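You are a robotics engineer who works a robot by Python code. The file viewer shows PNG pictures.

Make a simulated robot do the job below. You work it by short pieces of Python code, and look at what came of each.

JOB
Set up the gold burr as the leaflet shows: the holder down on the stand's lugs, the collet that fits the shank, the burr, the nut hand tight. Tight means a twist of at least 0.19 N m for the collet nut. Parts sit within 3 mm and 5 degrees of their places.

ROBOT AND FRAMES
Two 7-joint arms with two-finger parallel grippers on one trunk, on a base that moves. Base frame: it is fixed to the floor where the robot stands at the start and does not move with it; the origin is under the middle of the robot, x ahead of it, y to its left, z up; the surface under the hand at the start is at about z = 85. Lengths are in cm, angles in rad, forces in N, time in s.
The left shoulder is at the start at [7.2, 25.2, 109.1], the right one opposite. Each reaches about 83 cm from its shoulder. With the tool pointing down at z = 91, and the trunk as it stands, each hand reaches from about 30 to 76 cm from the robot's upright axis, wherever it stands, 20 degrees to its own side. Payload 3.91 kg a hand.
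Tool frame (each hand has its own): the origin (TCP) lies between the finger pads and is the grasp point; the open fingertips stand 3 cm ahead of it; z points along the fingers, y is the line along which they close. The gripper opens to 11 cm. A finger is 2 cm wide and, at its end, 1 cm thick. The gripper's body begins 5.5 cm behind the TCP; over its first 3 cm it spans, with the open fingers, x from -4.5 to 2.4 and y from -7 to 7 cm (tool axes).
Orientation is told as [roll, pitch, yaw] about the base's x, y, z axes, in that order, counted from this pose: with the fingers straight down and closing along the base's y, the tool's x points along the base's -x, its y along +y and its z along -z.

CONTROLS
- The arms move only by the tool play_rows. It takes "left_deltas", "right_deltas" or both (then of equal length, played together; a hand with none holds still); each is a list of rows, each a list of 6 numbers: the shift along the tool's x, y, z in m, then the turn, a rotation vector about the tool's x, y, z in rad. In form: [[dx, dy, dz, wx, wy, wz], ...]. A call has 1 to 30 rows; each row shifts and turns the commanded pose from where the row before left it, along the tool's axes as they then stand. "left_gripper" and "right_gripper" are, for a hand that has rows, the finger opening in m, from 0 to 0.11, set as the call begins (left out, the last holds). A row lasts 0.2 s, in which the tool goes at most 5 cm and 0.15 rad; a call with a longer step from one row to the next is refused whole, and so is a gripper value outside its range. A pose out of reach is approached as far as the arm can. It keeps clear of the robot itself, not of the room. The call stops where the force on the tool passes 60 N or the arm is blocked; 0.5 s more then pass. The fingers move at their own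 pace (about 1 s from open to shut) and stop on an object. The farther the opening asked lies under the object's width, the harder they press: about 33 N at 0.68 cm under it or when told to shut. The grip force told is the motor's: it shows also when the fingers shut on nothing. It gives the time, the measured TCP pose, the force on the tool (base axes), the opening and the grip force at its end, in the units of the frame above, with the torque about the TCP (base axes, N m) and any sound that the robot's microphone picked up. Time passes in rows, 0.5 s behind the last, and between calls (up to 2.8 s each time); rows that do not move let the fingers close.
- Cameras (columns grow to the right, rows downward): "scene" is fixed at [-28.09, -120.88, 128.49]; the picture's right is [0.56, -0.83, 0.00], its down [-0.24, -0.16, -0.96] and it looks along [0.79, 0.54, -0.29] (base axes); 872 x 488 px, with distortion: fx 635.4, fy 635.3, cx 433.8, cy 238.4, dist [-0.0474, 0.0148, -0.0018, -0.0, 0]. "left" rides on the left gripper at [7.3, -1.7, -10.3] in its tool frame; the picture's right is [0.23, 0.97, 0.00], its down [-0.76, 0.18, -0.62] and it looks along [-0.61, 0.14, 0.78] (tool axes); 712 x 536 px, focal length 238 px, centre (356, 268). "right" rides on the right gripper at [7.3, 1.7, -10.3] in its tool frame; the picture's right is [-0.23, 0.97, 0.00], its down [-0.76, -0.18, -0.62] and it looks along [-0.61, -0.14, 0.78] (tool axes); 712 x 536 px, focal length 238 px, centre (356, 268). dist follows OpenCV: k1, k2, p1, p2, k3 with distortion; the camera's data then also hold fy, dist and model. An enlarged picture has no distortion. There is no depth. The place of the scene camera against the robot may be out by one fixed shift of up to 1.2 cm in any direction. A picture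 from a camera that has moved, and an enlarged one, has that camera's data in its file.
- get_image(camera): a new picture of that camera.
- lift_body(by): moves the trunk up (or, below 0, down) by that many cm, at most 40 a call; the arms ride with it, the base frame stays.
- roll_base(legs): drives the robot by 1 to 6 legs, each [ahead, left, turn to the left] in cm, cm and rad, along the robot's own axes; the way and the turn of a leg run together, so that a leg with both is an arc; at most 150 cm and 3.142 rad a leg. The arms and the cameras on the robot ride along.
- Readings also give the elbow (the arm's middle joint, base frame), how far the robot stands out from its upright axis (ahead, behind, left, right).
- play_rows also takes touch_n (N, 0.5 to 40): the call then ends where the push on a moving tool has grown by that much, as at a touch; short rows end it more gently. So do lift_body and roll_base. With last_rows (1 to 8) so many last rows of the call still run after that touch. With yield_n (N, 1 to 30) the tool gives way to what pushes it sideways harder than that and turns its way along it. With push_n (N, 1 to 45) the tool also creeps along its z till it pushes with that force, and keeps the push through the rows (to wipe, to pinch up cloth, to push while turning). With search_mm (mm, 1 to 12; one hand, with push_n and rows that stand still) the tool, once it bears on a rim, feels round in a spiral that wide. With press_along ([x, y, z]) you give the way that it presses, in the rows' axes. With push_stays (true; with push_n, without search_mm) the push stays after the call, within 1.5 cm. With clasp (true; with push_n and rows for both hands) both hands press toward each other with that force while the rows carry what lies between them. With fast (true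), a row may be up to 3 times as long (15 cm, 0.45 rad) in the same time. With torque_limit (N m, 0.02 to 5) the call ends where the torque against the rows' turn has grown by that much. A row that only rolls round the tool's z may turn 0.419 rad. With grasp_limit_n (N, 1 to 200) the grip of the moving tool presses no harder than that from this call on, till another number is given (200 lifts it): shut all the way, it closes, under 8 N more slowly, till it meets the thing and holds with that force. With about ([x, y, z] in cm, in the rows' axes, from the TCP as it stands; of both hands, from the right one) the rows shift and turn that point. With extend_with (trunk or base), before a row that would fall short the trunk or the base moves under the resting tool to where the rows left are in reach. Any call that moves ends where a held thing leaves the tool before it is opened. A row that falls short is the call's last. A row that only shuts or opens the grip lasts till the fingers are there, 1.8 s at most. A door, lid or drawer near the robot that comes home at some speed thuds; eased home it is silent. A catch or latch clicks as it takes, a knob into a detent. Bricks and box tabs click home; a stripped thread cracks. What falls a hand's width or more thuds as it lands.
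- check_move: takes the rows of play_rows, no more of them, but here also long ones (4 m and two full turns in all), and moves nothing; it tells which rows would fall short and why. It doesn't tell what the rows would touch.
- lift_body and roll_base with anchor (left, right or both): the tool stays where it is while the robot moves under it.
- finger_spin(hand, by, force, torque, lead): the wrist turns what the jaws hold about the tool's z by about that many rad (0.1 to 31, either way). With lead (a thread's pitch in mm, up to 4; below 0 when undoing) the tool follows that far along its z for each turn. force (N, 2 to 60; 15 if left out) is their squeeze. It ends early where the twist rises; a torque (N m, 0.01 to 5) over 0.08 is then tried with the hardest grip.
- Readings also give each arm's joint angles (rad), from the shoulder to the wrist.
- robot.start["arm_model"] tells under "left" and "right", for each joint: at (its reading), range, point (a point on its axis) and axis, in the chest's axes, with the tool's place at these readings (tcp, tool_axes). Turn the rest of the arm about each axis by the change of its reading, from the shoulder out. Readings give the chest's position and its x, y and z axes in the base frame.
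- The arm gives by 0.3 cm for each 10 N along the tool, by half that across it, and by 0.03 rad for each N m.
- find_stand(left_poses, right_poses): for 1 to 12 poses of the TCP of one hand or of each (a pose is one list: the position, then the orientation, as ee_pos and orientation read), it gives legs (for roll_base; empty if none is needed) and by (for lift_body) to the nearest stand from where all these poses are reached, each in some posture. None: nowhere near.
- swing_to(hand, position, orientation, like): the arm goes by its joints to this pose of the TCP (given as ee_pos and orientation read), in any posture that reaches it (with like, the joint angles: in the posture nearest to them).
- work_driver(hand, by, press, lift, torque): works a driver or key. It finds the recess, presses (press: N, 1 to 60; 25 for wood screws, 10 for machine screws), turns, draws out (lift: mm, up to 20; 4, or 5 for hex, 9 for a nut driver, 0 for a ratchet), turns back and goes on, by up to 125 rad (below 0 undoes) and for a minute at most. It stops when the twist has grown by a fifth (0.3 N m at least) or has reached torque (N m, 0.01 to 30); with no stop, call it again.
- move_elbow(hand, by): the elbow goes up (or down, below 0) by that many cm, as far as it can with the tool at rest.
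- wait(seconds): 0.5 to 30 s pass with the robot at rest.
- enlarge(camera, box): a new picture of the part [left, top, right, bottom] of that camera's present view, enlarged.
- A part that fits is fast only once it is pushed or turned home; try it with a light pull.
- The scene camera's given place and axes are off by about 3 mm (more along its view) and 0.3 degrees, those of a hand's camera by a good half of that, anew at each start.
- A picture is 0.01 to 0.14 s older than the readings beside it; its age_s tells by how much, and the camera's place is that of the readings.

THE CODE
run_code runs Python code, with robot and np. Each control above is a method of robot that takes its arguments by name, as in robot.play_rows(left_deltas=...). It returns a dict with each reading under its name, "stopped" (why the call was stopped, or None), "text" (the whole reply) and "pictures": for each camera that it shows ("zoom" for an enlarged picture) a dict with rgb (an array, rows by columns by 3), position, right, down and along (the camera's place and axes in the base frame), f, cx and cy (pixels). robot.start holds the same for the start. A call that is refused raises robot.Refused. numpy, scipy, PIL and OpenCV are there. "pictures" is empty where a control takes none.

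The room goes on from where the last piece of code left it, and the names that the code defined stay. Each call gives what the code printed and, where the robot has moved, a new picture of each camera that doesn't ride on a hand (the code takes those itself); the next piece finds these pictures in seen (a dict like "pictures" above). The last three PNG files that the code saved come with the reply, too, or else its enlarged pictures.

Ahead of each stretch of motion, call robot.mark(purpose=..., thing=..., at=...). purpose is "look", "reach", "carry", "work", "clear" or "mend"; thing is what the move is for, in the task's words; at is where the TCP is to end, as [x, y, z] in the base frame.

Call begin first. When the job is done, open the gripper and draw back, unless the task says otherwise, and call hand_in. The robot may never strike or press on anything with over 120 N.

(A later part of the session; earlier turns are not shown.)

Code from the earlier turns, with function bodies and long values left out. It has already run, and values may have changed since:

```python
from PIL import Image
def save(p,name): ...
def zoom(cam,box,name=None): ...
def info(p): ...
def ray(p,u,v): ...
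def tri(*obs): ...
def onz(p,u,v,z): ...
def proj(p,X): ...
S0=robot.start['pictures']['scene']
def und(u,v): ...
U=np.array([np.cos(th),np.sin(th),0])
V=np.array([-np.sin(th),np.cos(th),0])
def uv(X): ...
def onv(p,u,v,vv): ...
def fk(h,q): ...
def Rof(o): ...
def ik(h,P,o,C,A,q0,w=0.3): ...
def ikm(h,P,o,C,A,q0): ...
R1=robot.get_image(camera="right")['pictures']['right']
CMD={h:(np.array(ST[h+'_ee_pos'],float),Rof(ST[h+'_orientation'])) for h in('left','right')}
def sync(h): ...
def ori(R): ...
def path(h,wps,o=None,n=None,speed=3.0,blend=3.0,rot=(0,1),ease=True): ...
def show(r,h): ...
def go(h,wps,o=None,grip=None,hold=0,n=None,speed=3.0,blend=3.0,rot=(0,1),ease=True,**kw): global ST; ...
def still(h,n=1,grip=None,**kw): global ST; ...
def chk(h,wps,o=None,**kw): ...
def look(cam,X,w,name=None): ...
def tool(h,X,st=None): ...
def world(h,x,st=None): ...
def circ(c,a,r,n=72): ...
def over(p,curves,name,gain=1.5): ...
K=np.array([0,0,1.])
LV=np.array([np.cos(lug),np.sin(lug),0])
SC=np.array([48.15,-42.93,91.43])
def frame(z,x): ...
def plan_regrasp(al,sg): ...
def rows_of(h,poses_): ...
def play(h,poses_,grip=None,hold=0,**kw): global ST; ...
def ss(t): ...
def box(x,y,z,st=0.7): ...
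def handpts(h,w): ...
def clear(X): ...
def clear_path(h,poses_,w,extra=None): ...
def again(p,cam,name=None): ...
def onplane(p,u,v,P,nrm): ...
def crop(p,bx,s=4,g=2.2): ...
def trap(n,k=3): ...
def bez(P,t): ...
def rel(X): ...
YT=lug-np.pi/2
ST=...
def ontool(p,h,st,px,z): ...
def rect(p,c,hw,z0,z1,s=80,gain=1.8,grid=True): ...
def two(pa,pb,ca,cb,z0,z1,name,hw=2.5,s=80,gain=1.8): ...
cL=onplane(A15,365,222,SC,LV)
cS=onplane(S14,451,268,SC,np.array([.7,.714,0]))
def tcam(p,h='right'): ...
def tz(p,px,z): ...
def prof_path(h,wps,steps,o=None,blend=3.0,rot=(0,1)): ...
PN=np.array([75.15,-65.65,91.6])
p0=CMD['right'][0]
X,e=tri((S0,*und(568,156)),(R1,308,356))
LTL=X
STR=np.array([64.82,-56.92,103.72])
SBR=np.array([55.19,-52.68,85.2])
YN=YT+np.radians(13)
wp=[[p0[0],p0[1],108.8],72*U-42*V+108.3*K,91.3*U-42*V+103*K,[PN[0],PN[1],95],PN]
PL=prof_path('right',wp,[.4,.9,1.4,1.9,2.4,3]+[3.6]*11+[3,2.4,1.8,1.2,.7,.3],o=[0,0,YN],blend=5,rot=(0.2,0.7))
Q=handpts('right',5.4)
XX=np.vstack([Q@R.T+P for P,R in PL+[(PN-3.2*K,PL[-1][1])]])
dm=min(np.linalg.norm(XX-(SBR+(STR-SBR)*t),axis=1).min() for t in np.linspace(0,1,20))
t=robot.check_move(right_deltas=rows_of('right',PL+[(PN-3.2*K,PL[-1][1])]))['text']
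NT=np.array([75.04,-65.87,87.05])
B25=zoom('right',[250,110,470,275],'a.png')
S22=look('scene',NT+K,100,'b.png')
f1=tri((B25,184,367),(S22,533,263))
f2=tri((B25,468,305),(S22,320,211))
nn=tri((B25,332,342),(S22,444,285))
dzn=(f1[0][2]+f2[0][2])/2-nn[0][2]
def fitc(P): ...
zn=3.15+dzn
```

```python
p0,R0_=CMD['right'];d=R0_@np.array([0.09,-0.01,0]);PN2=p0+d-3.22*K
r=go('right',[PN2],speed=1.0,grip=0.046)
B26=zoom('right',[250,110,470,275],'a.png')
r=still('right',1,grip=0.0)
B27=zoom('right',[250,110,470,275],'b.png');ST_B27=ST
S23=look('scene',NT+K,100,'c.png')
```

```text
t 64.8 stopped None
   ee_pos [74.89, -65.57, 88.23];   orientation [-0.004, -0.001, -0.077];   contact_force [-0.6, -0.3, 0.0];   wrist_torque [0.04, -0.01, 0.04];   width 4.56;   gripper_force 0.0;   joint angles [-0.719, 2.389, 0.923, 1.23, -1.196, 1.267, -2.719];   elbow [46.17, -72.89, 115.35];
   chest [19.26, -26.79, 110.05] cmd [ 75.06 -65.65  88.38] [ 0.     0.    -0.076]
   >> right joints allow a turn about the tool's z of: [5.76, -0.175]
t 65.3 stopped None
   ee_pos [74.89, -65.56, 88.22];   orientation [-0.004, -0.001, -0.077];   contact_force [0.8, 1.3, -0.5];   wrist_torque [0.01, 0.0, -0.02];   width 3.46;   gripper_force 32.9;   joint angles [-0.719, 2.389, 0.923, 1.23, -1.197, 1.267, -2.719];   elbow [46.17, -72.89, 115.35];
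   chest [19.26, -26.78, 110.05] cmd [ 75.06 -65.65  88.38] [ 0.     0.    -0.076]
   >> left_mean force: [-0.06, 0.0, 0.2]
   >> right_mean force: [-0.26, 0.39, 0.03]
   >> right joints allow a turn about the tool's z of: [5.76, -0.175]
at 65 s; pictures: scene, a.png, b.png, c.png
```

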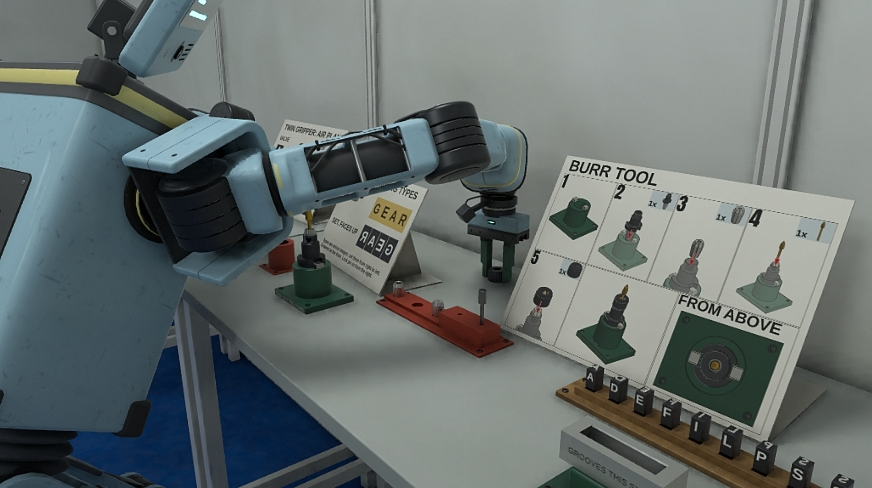

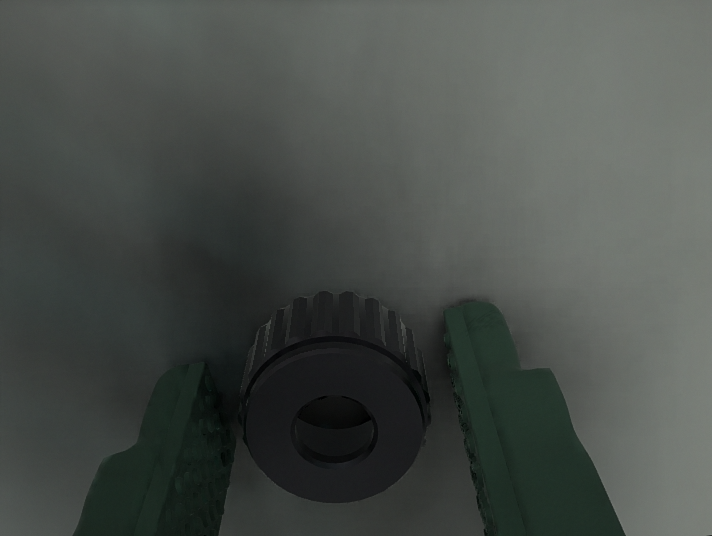

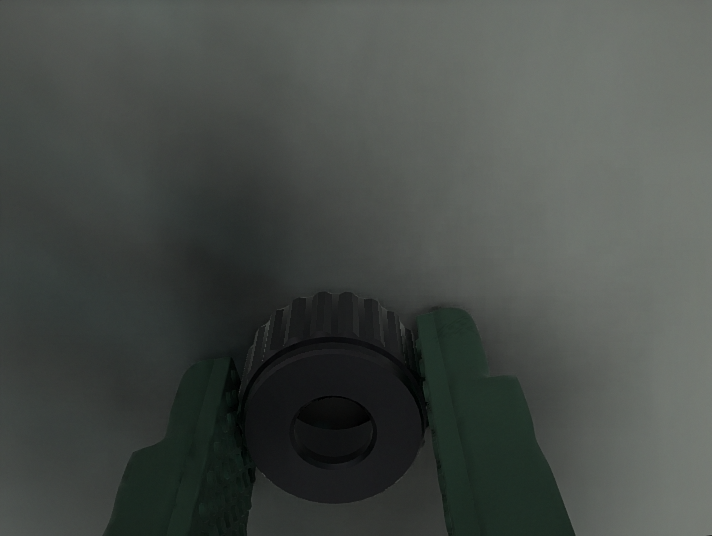

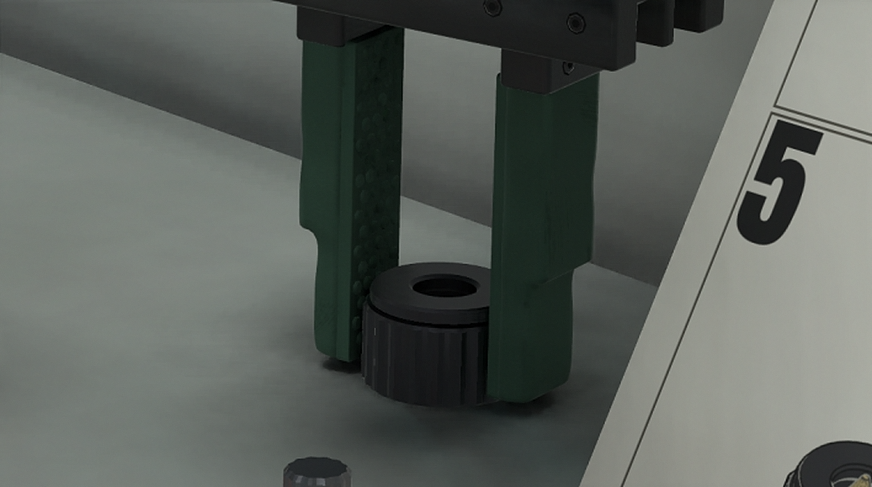

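```python
print('nut in hand',fitc([tz(B27,px,1.25) for px in[(290,431),(378,431),(334,392),(334,469)]]))
PT3=np.array([48.2,-42.63,106.0])
wp=[[PN2[0],PN2[1],95],91.2*U-42*V+105*K,72*U-42*V+108.8*K,[PT3[0],PT3[1],109.3],PT3]
PL=prof_path('right',wp,[.25,.6,1.1,1.6,2.1,2.6]+[3.2]*13+[2.6,2.1,1.6,1.1,.7,.4,.15],blend=5)
Q=handpts('right',3.5);XX=np.vstack([Q@R.T+P for P,R in PL])
dm=min(np.linalg.norm(XX-(SBR+(STR-SBR)*t),axis=1).min() for t in np.linspace(0,1,20));print('sign edge',dm)
print([p.round(1).tolist() for p,_ in PL[-7:]])
t=robot.check_move(right_deltas=rows_of('right',PL+[(PT3-6*K,PL[-1][1])]))['text'];print(t)
if t.startswith('every') and dm>2.5:
    robot.mark(purpose="carry",thing="collet nut",at=[48.2,-42.63,100.2])
    r=play('right',PL)
    B28=zoom('right',[250,110,470,275],'a.png');ST_B28=ST
    S24=look('scene',SC+9*K,130);A24=look('left',SC+9*K,130)
    print(two(A24,S24,cL,cS,95.5,105.5,'b.png',hw=3,s=80))
```

```text
nut in hand (array([ 0.146, -0.137]), 0.792)
length 57.3 steps 58.5
sign edge 3.8345659655004356
[[49.5, -46.0, 109.2], [48.8, -44.1, 108.9], [48.3, -42.8, 108.3], [48.2, -42.6, 107.2], [48.2, -42.6, 106.5], [48.2, -42.6, 106.1], [48.2, -42.6, 106.0]]
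every row is in reach
t 71.0 stopped None
   ee_pos [48.18, -42.63, 106.12];   orientation [-0.002, 0.001, -0.077];   contact_force [0.1, 0.3, 0.0];   wrist_torque [-0.04, 0.02, 0.0];   width 3.46;   gripper_force 33.1;   joint angles [-0.103, 2.442, 1.124, 2.251, -0.89, 1.347, -1.754];   elbow [38.13, -71.43, 130.22];
   chest [19.27, -26.78, 110.0] cmd [ 48.2  -42.63 106.  ] [ 0.     0.    -0.076]
   >> right joints allow a turn about the tool's z of: [4.887, -1.396]
(array([-0.96837744,  0.24948974,  0.        ]), array([ 0.71376599, -0.70038426,  0.        ]))
at 71 s; pictures: scene, a.png, b.png
```

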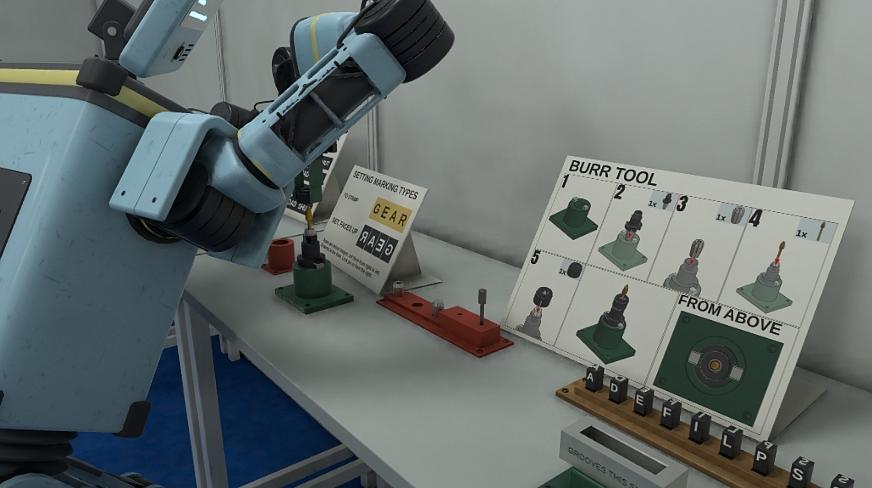

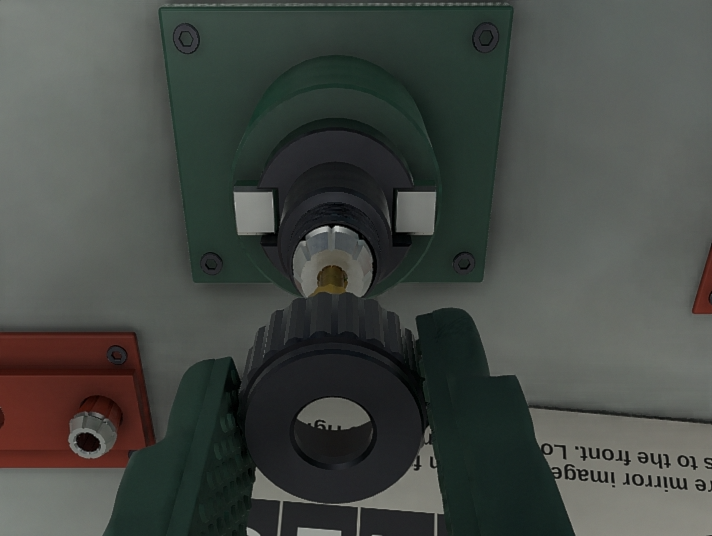

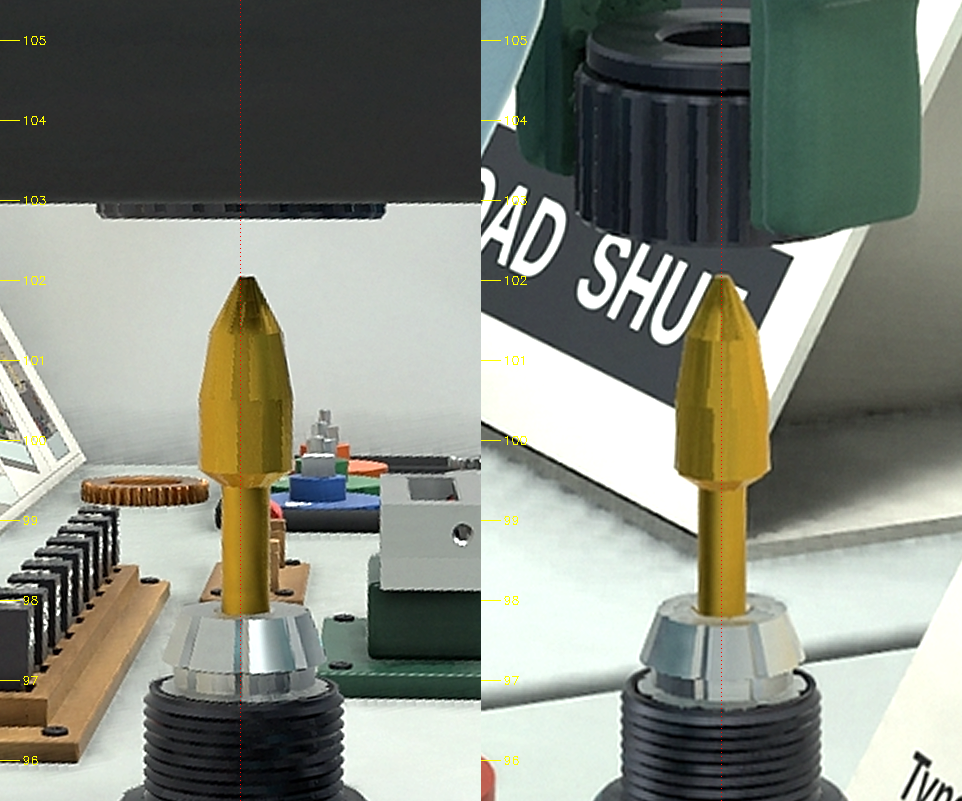

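```python
print(tz(B28,(332,276),8.25))
p0,R0_=CMD['right'];corr=np.array([-0.05,-0.04,0])
dz=np.cumsum([0.3,0.45,0.45,0.45,0.45,0.45,0.4,0.35]+[0.3]*7+[0.2,0.15]+[0.12]*9)
PL=[(p0+corr*min(1,d/1.)-d*K,R0_) for d in dz];print(dz[-1])
r=play('right',PL,touch_n=3,hold=2)
if r['stopped']:CMD['right']=(np.array([*(p0+corr)[:2],r['right_ee_pos'][2]-0.08]),R0_)
B29=zoom('right',[250,110,470,275],'a.png');ST_B29=ST
S25=look('scene',SC+7*K,130);A25=look('left',SC+7*K,130)
two(A25,S25,cL,cS,94,103,'b.png',hw=3,s=80)
```

```text
[ 0.253 -0.228  8.25 ]
6.830000000000001
t 75.6 stopped stopped in row 21 (right hand): the force on the tool changed by as much as was asked; the commanded pose now lies on the row's line, as far along as the tool got
   ee_pos [48.07, -42.72, 100.1];   orientation [-0.004, 0.001, -0.077];   contact_force [0.6, -0.4, -3.0];   wrist_torque [0.01, -0.01, 0.02];   width 3.46;   gripper_force 33.4;   joint angles [-0.183, 2.464, 1.031, 2.344, -1.044, 1.204, -1.681];   elbow [40.14, -70.98, 128.96];
   chest [19.28, -26.78, 110.0] cmd [ 48.15 -42.67  99.17] [ 0.     0.    -0.076]
   >> right joints allow a turn about the tool's z of: [4.712, -1.396]
   >> stopped in row 21 (right hand): the force on the tool changed by as much as was asked; the commanded pose now lies on the row's line, as far along as the tool got
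at 76 s; pictures: scene, a.png, b.png
```

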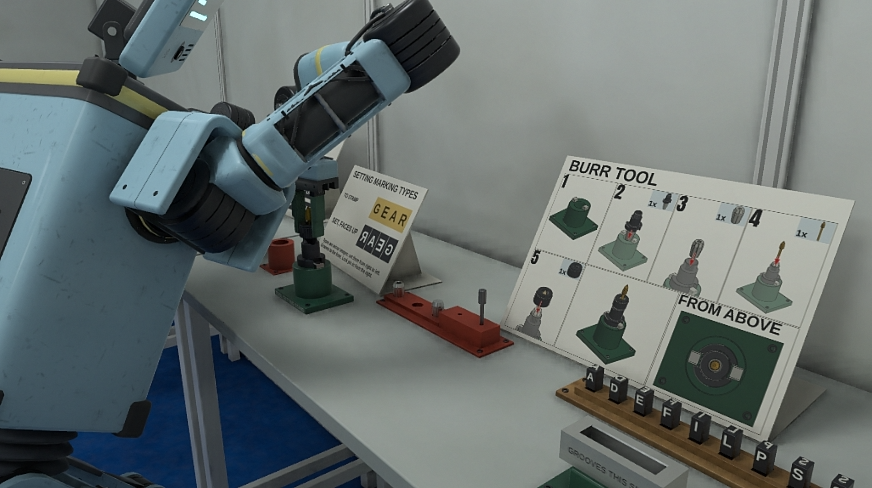

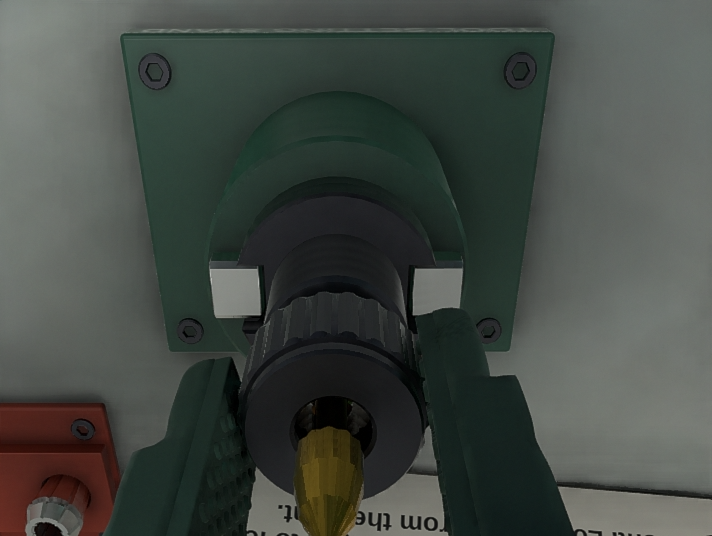

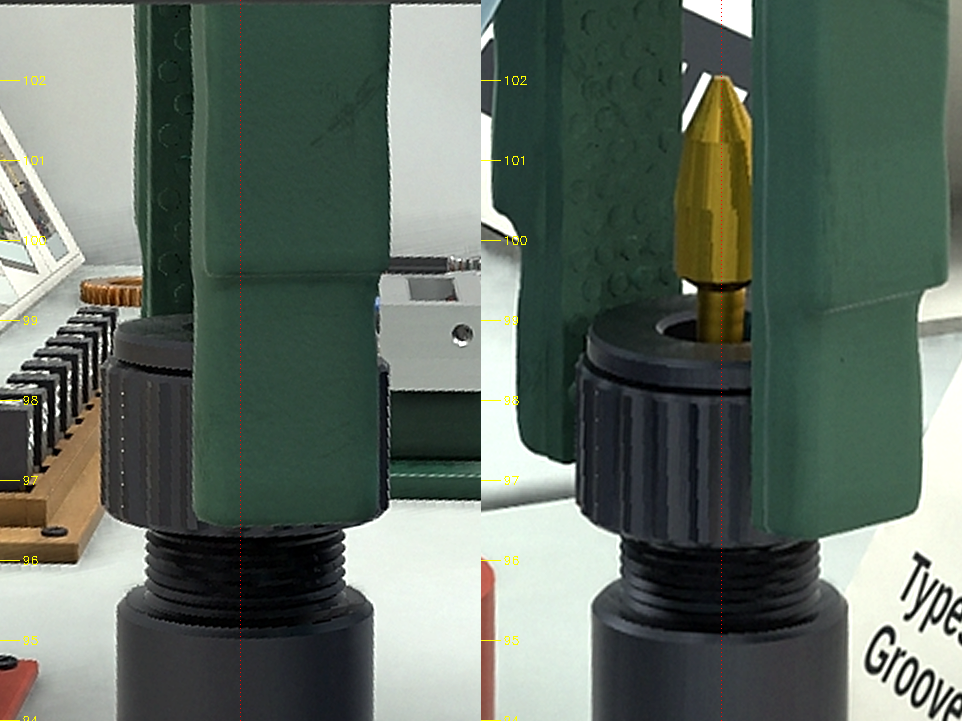

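```python
robot.mark(purpose="work",thing="collet nut",at=[48.15,-42.67,99.3])
ST=r=robot.finger_spin(hand='right',by=6.28,force=15,torque=0.3,lead=1.5);print(r['text'])
B30=zoom('right',[250,110,470,275],'a.png')
S26=look('scene',SC+7*K,130);A26=look('left',SC+7*K,130)
two(A26,S26,cL,cS,94,103,'b.png',hw=3,s=80)
```

```text
time: 88.0
left_ee_pos: [53.65, -25.37, 100.54]
left_orientation: [-0.003, -0.795, -1.872]
left_contact_force: [0.1, -0.3, 0.7]
left_mean force: [-0.08, 0.23, -0.06]
left_wrist_torque: [0.01, -0.01, -0.01]
left_width: 5.17
left_gripper_force: 0.2
left_joint angles: [1.813, 0.592, -1.072, 2.039, 1.868, -1.264, -0.483]
left_elbow: [49.01, 14.93, 101.9]
right_ee_pos: [48.27, -42.71, 99.88]
right_orientation: [0.0, -0.006, 3.072]
right_contact_force: [-0.4, -0.6, 0.1]
right_mean force: [0.42, 0.09, -0.11]
right_wrist_torque: [-0.01, -0.03, 0.01]
right_width: 5.43
right_gripper_force: 0.1
right_joint angles: [-0.023, 2.56, 0.84, 2.34, -0.935, 1.049, 1.337]
right_elbow: [38.12, -68.39, 132.78]
trunk travel left (down, up): [-35.4, 16.0]
robot x, y, heading: [13.49, -26.83, -0.0]
stands out: [49.4, 30.5, 49.0, 49.3]
chest position: [19.27, -26.78, 110.0]
chest axes: [[0.8618, 0.0, -0.5072], [0.0, 1.0, 0.0], [0.5072, 0.0, 0.8618]]
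fingers rolled: 6.283
strokes: 3
at 88 s; pictures: scene, a.png, b.png
```

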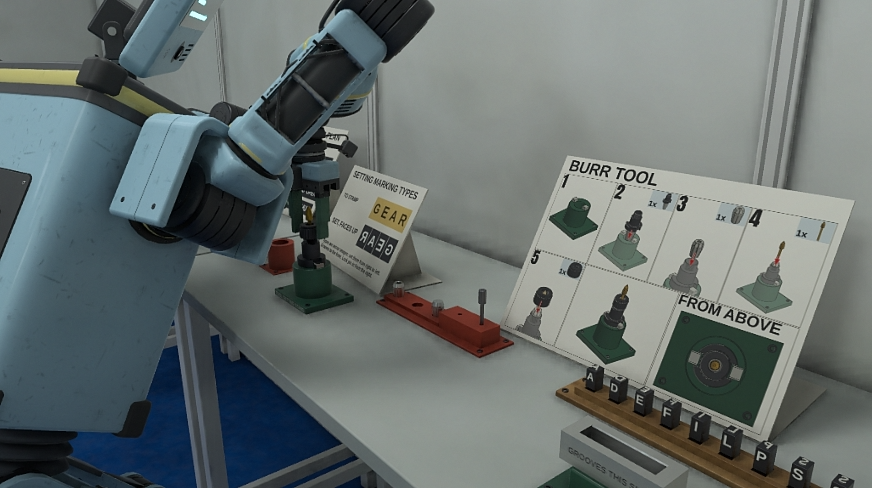

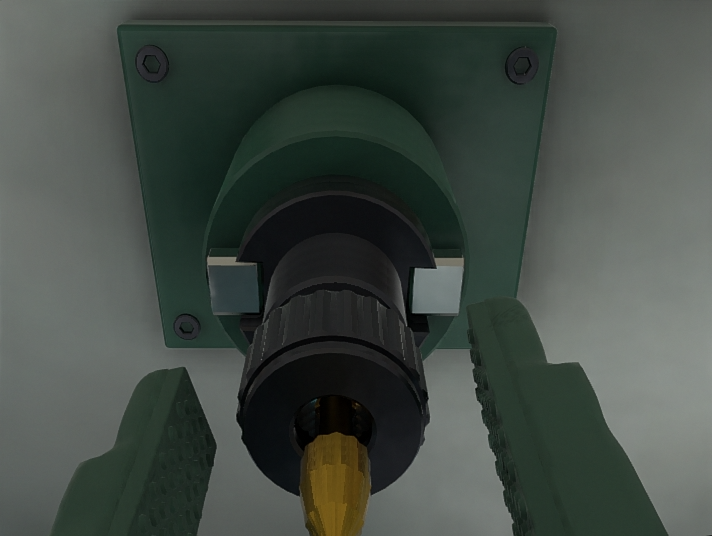

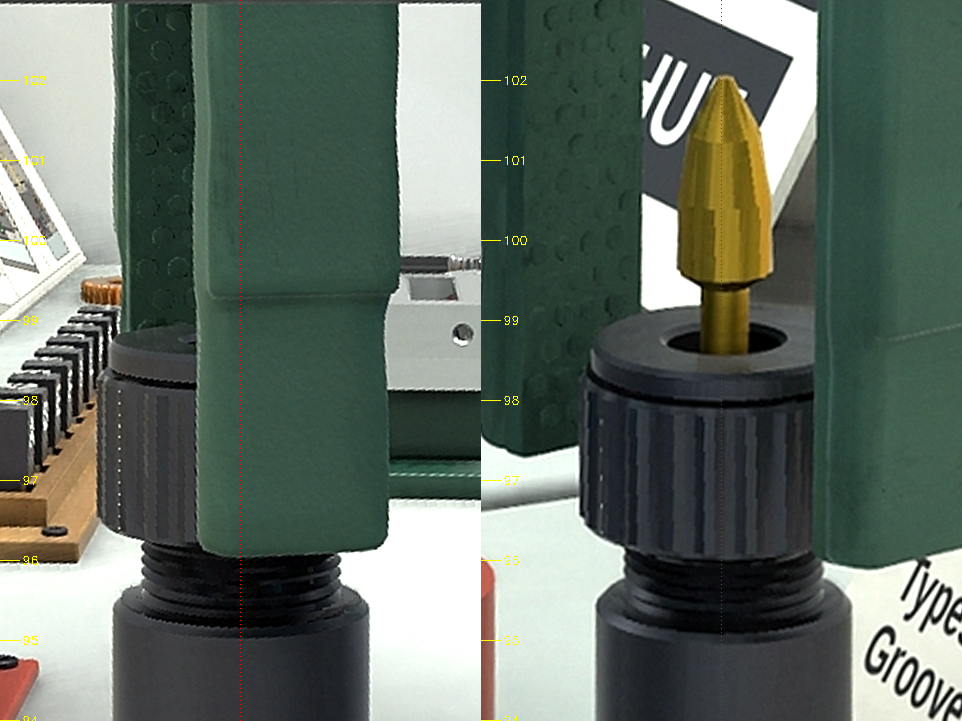

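```python
ST=r=robot.finger_spin(hand='right',by=31,force=15,torque=0.3,lead=1.5);sync('right');show(r,'right')
B31=zoom('right',[250,110,470,275],'a.png')
S27=look('scene',SC+5*K,150);A27=look('left',SC+6*K,150)
two(A27,S27,cL,cS,91,103,'b.png',hw=3.5,s=70)
```

```text
t 144.5 stopped the twist at the wrist rose to the torque asked for
   ee_pos [48.22, -42.74, 99.51];   orientation [-0.012, -0.011, -2.198];   contact_force [-0.3, 0.1, -0.2];   wrist_torque [0.02, 0.02, -0.01];   width 5.37;   gripper_force 0.1;   joint angles [-0.14, 2.492, 0.958, 2.34, -1.016, 1.148, 0.4];   elbow [39.72, -69.93, 129.78];
   chest [19.27, -26.78, 110.0] cmd [ 48.22 -42.74  99.51] [-0.012 -0.011 -2.198]
   >> left_mean force: [-0.02, 0.45, 0.04]
   >> right_mean force: [-0.24, 0.36, 0.04]
   >> fingers rolled: 18.815
   >> strokes: 9
   >> stopped: the twist at the wrist rose to the torque asked for
at 145 s; pictures: scene, a.png, b.png
```

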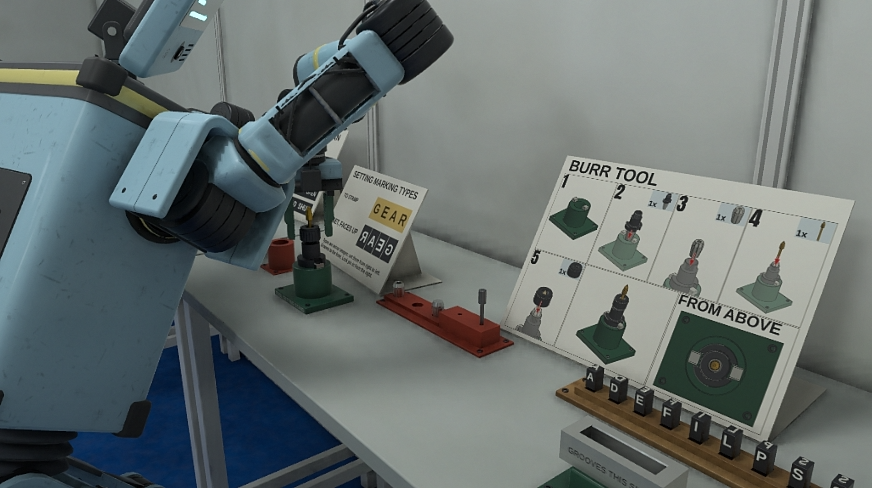

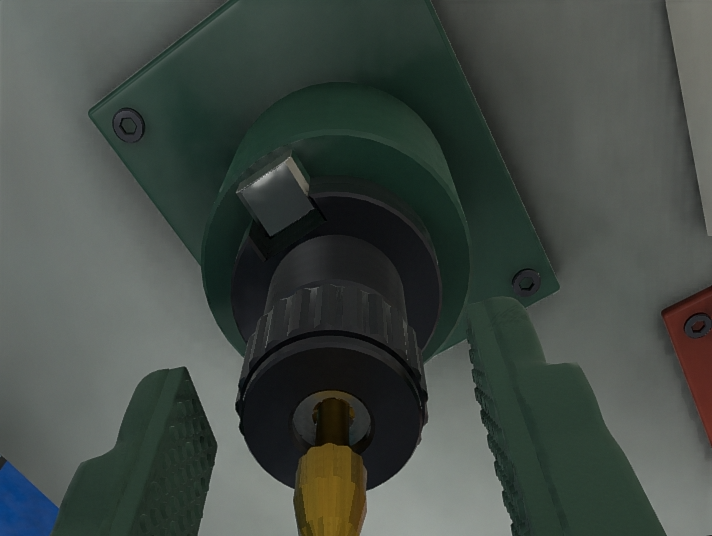

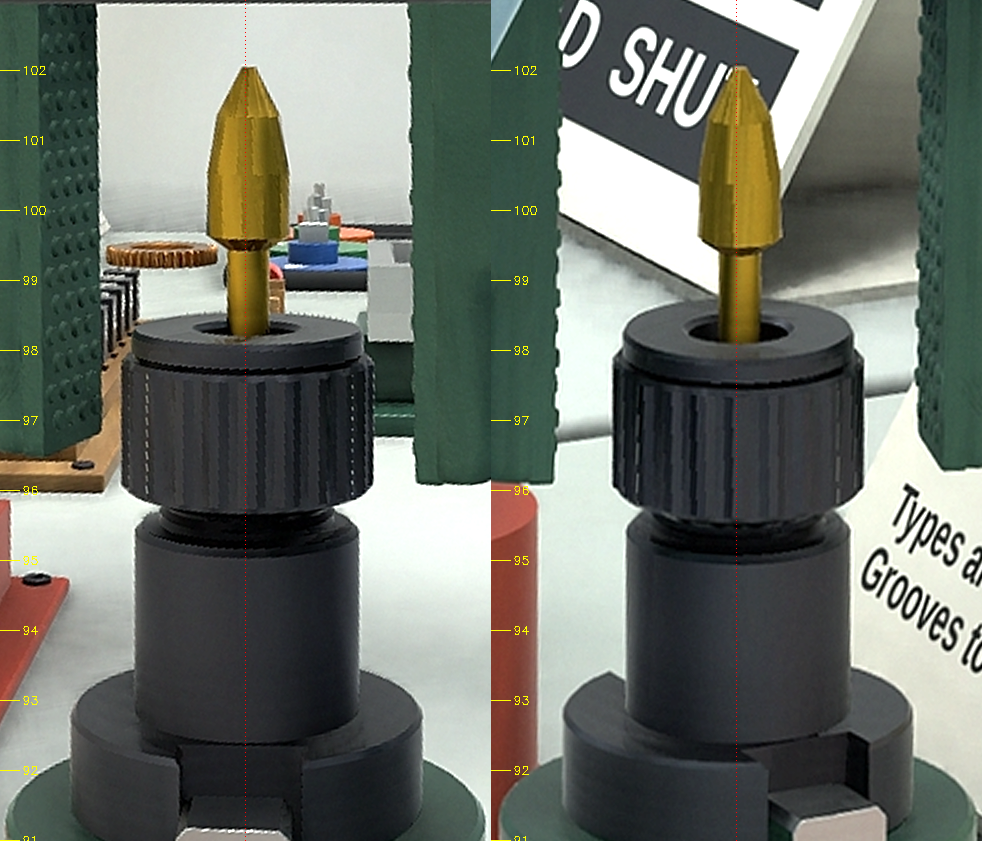

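```python
p0=CMD['right'][0];wp=[p0+10.5*K,p0+13*K-12*LV]
rows,end=path('right',wp,blend=3);t=robot.check_move(right_deltas=rows)['text'];print(t,clear_path('right',[end],5.4))
if t.startswith('every'):
    robot.mark(purpose="clear",thing="collet nut",at=[float(x) for x in wp[-1]])
    r=go('right',wp,blend=3)
    S28=look('scene',SC+3*K,210,'a.png')
    A28=look('left',SC+5.5*K,170);S29=look('scene',SC+5*K,160)
    two(A28,S29,cL,cS,90,103,'b.png',hw=3.8,s=60)
    z=zoom('scene',[555,275,675,370],'c.png')
```

```text
every row is in reach {'cup': 32.9, 'stand': 18.5, 'table': 24.4, 'sign': 18.9, 'leaf': 23.3}
t 147.2 stopped None
   ee_pos [44.6, -54.38, 112.27];   orientation [-0.013, -0.007, -2.195];   contact_force [-0.4, -0.2, 0.2];   wrist_torque [-0.03, 0.0, 0.0];   width 5.37;   gripper_force 0.0;   joint angles [0.15, 2.063, 1.065, 2.257, -0.805, 1.716, 0.145];   elbow [29.18, -79.94, 124.89];
   chest [19.28, -26.72, 109.98] cmd [ 44.64 -54.19 112.51] [-0.012 -0.011 -2.198]
   >> right joints allow a turn about the tool's z of: [3.316, -3.316]
at 147 s; pictures: scene, a.png, b.png, c.png
```

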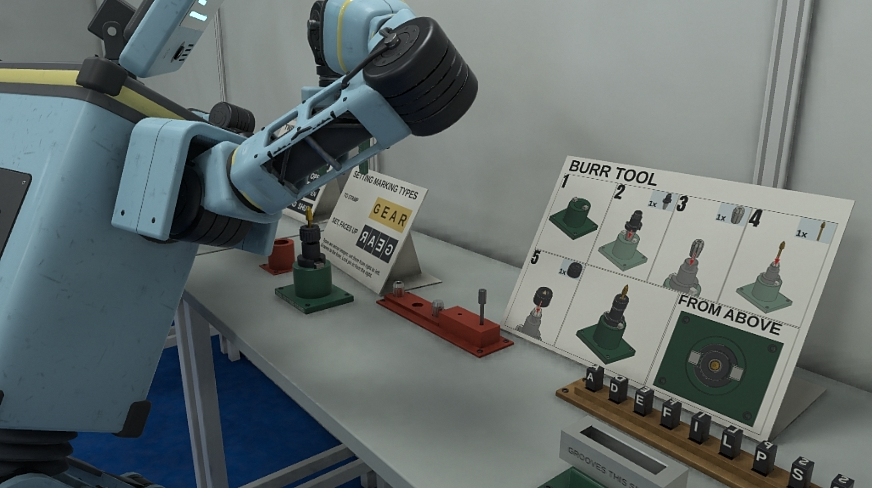

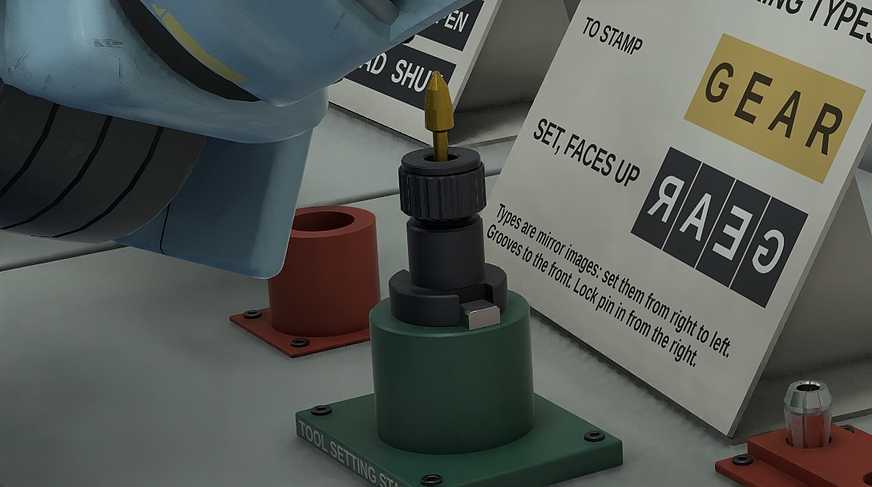

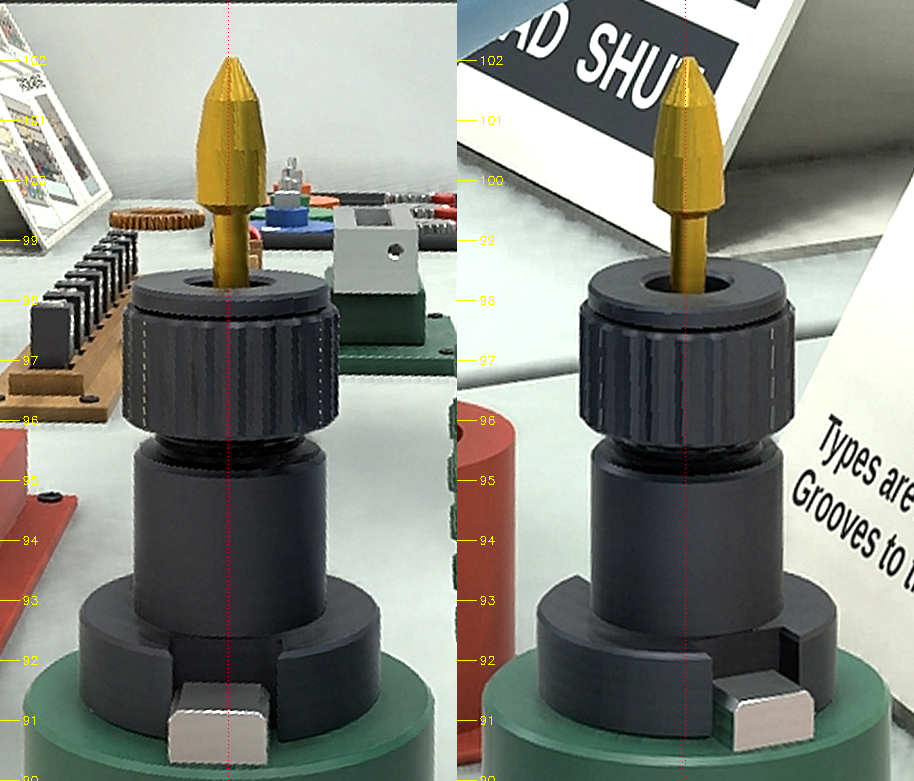

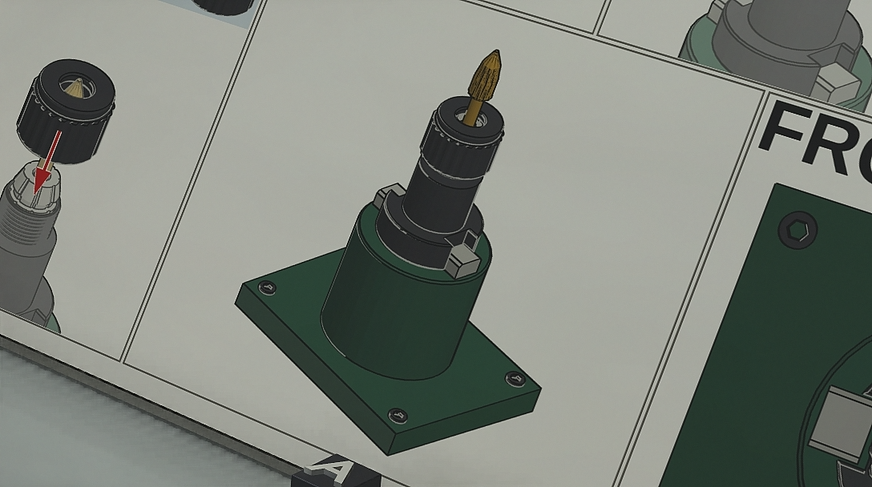

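Request:
hand_in()

```text
Handed in.
```

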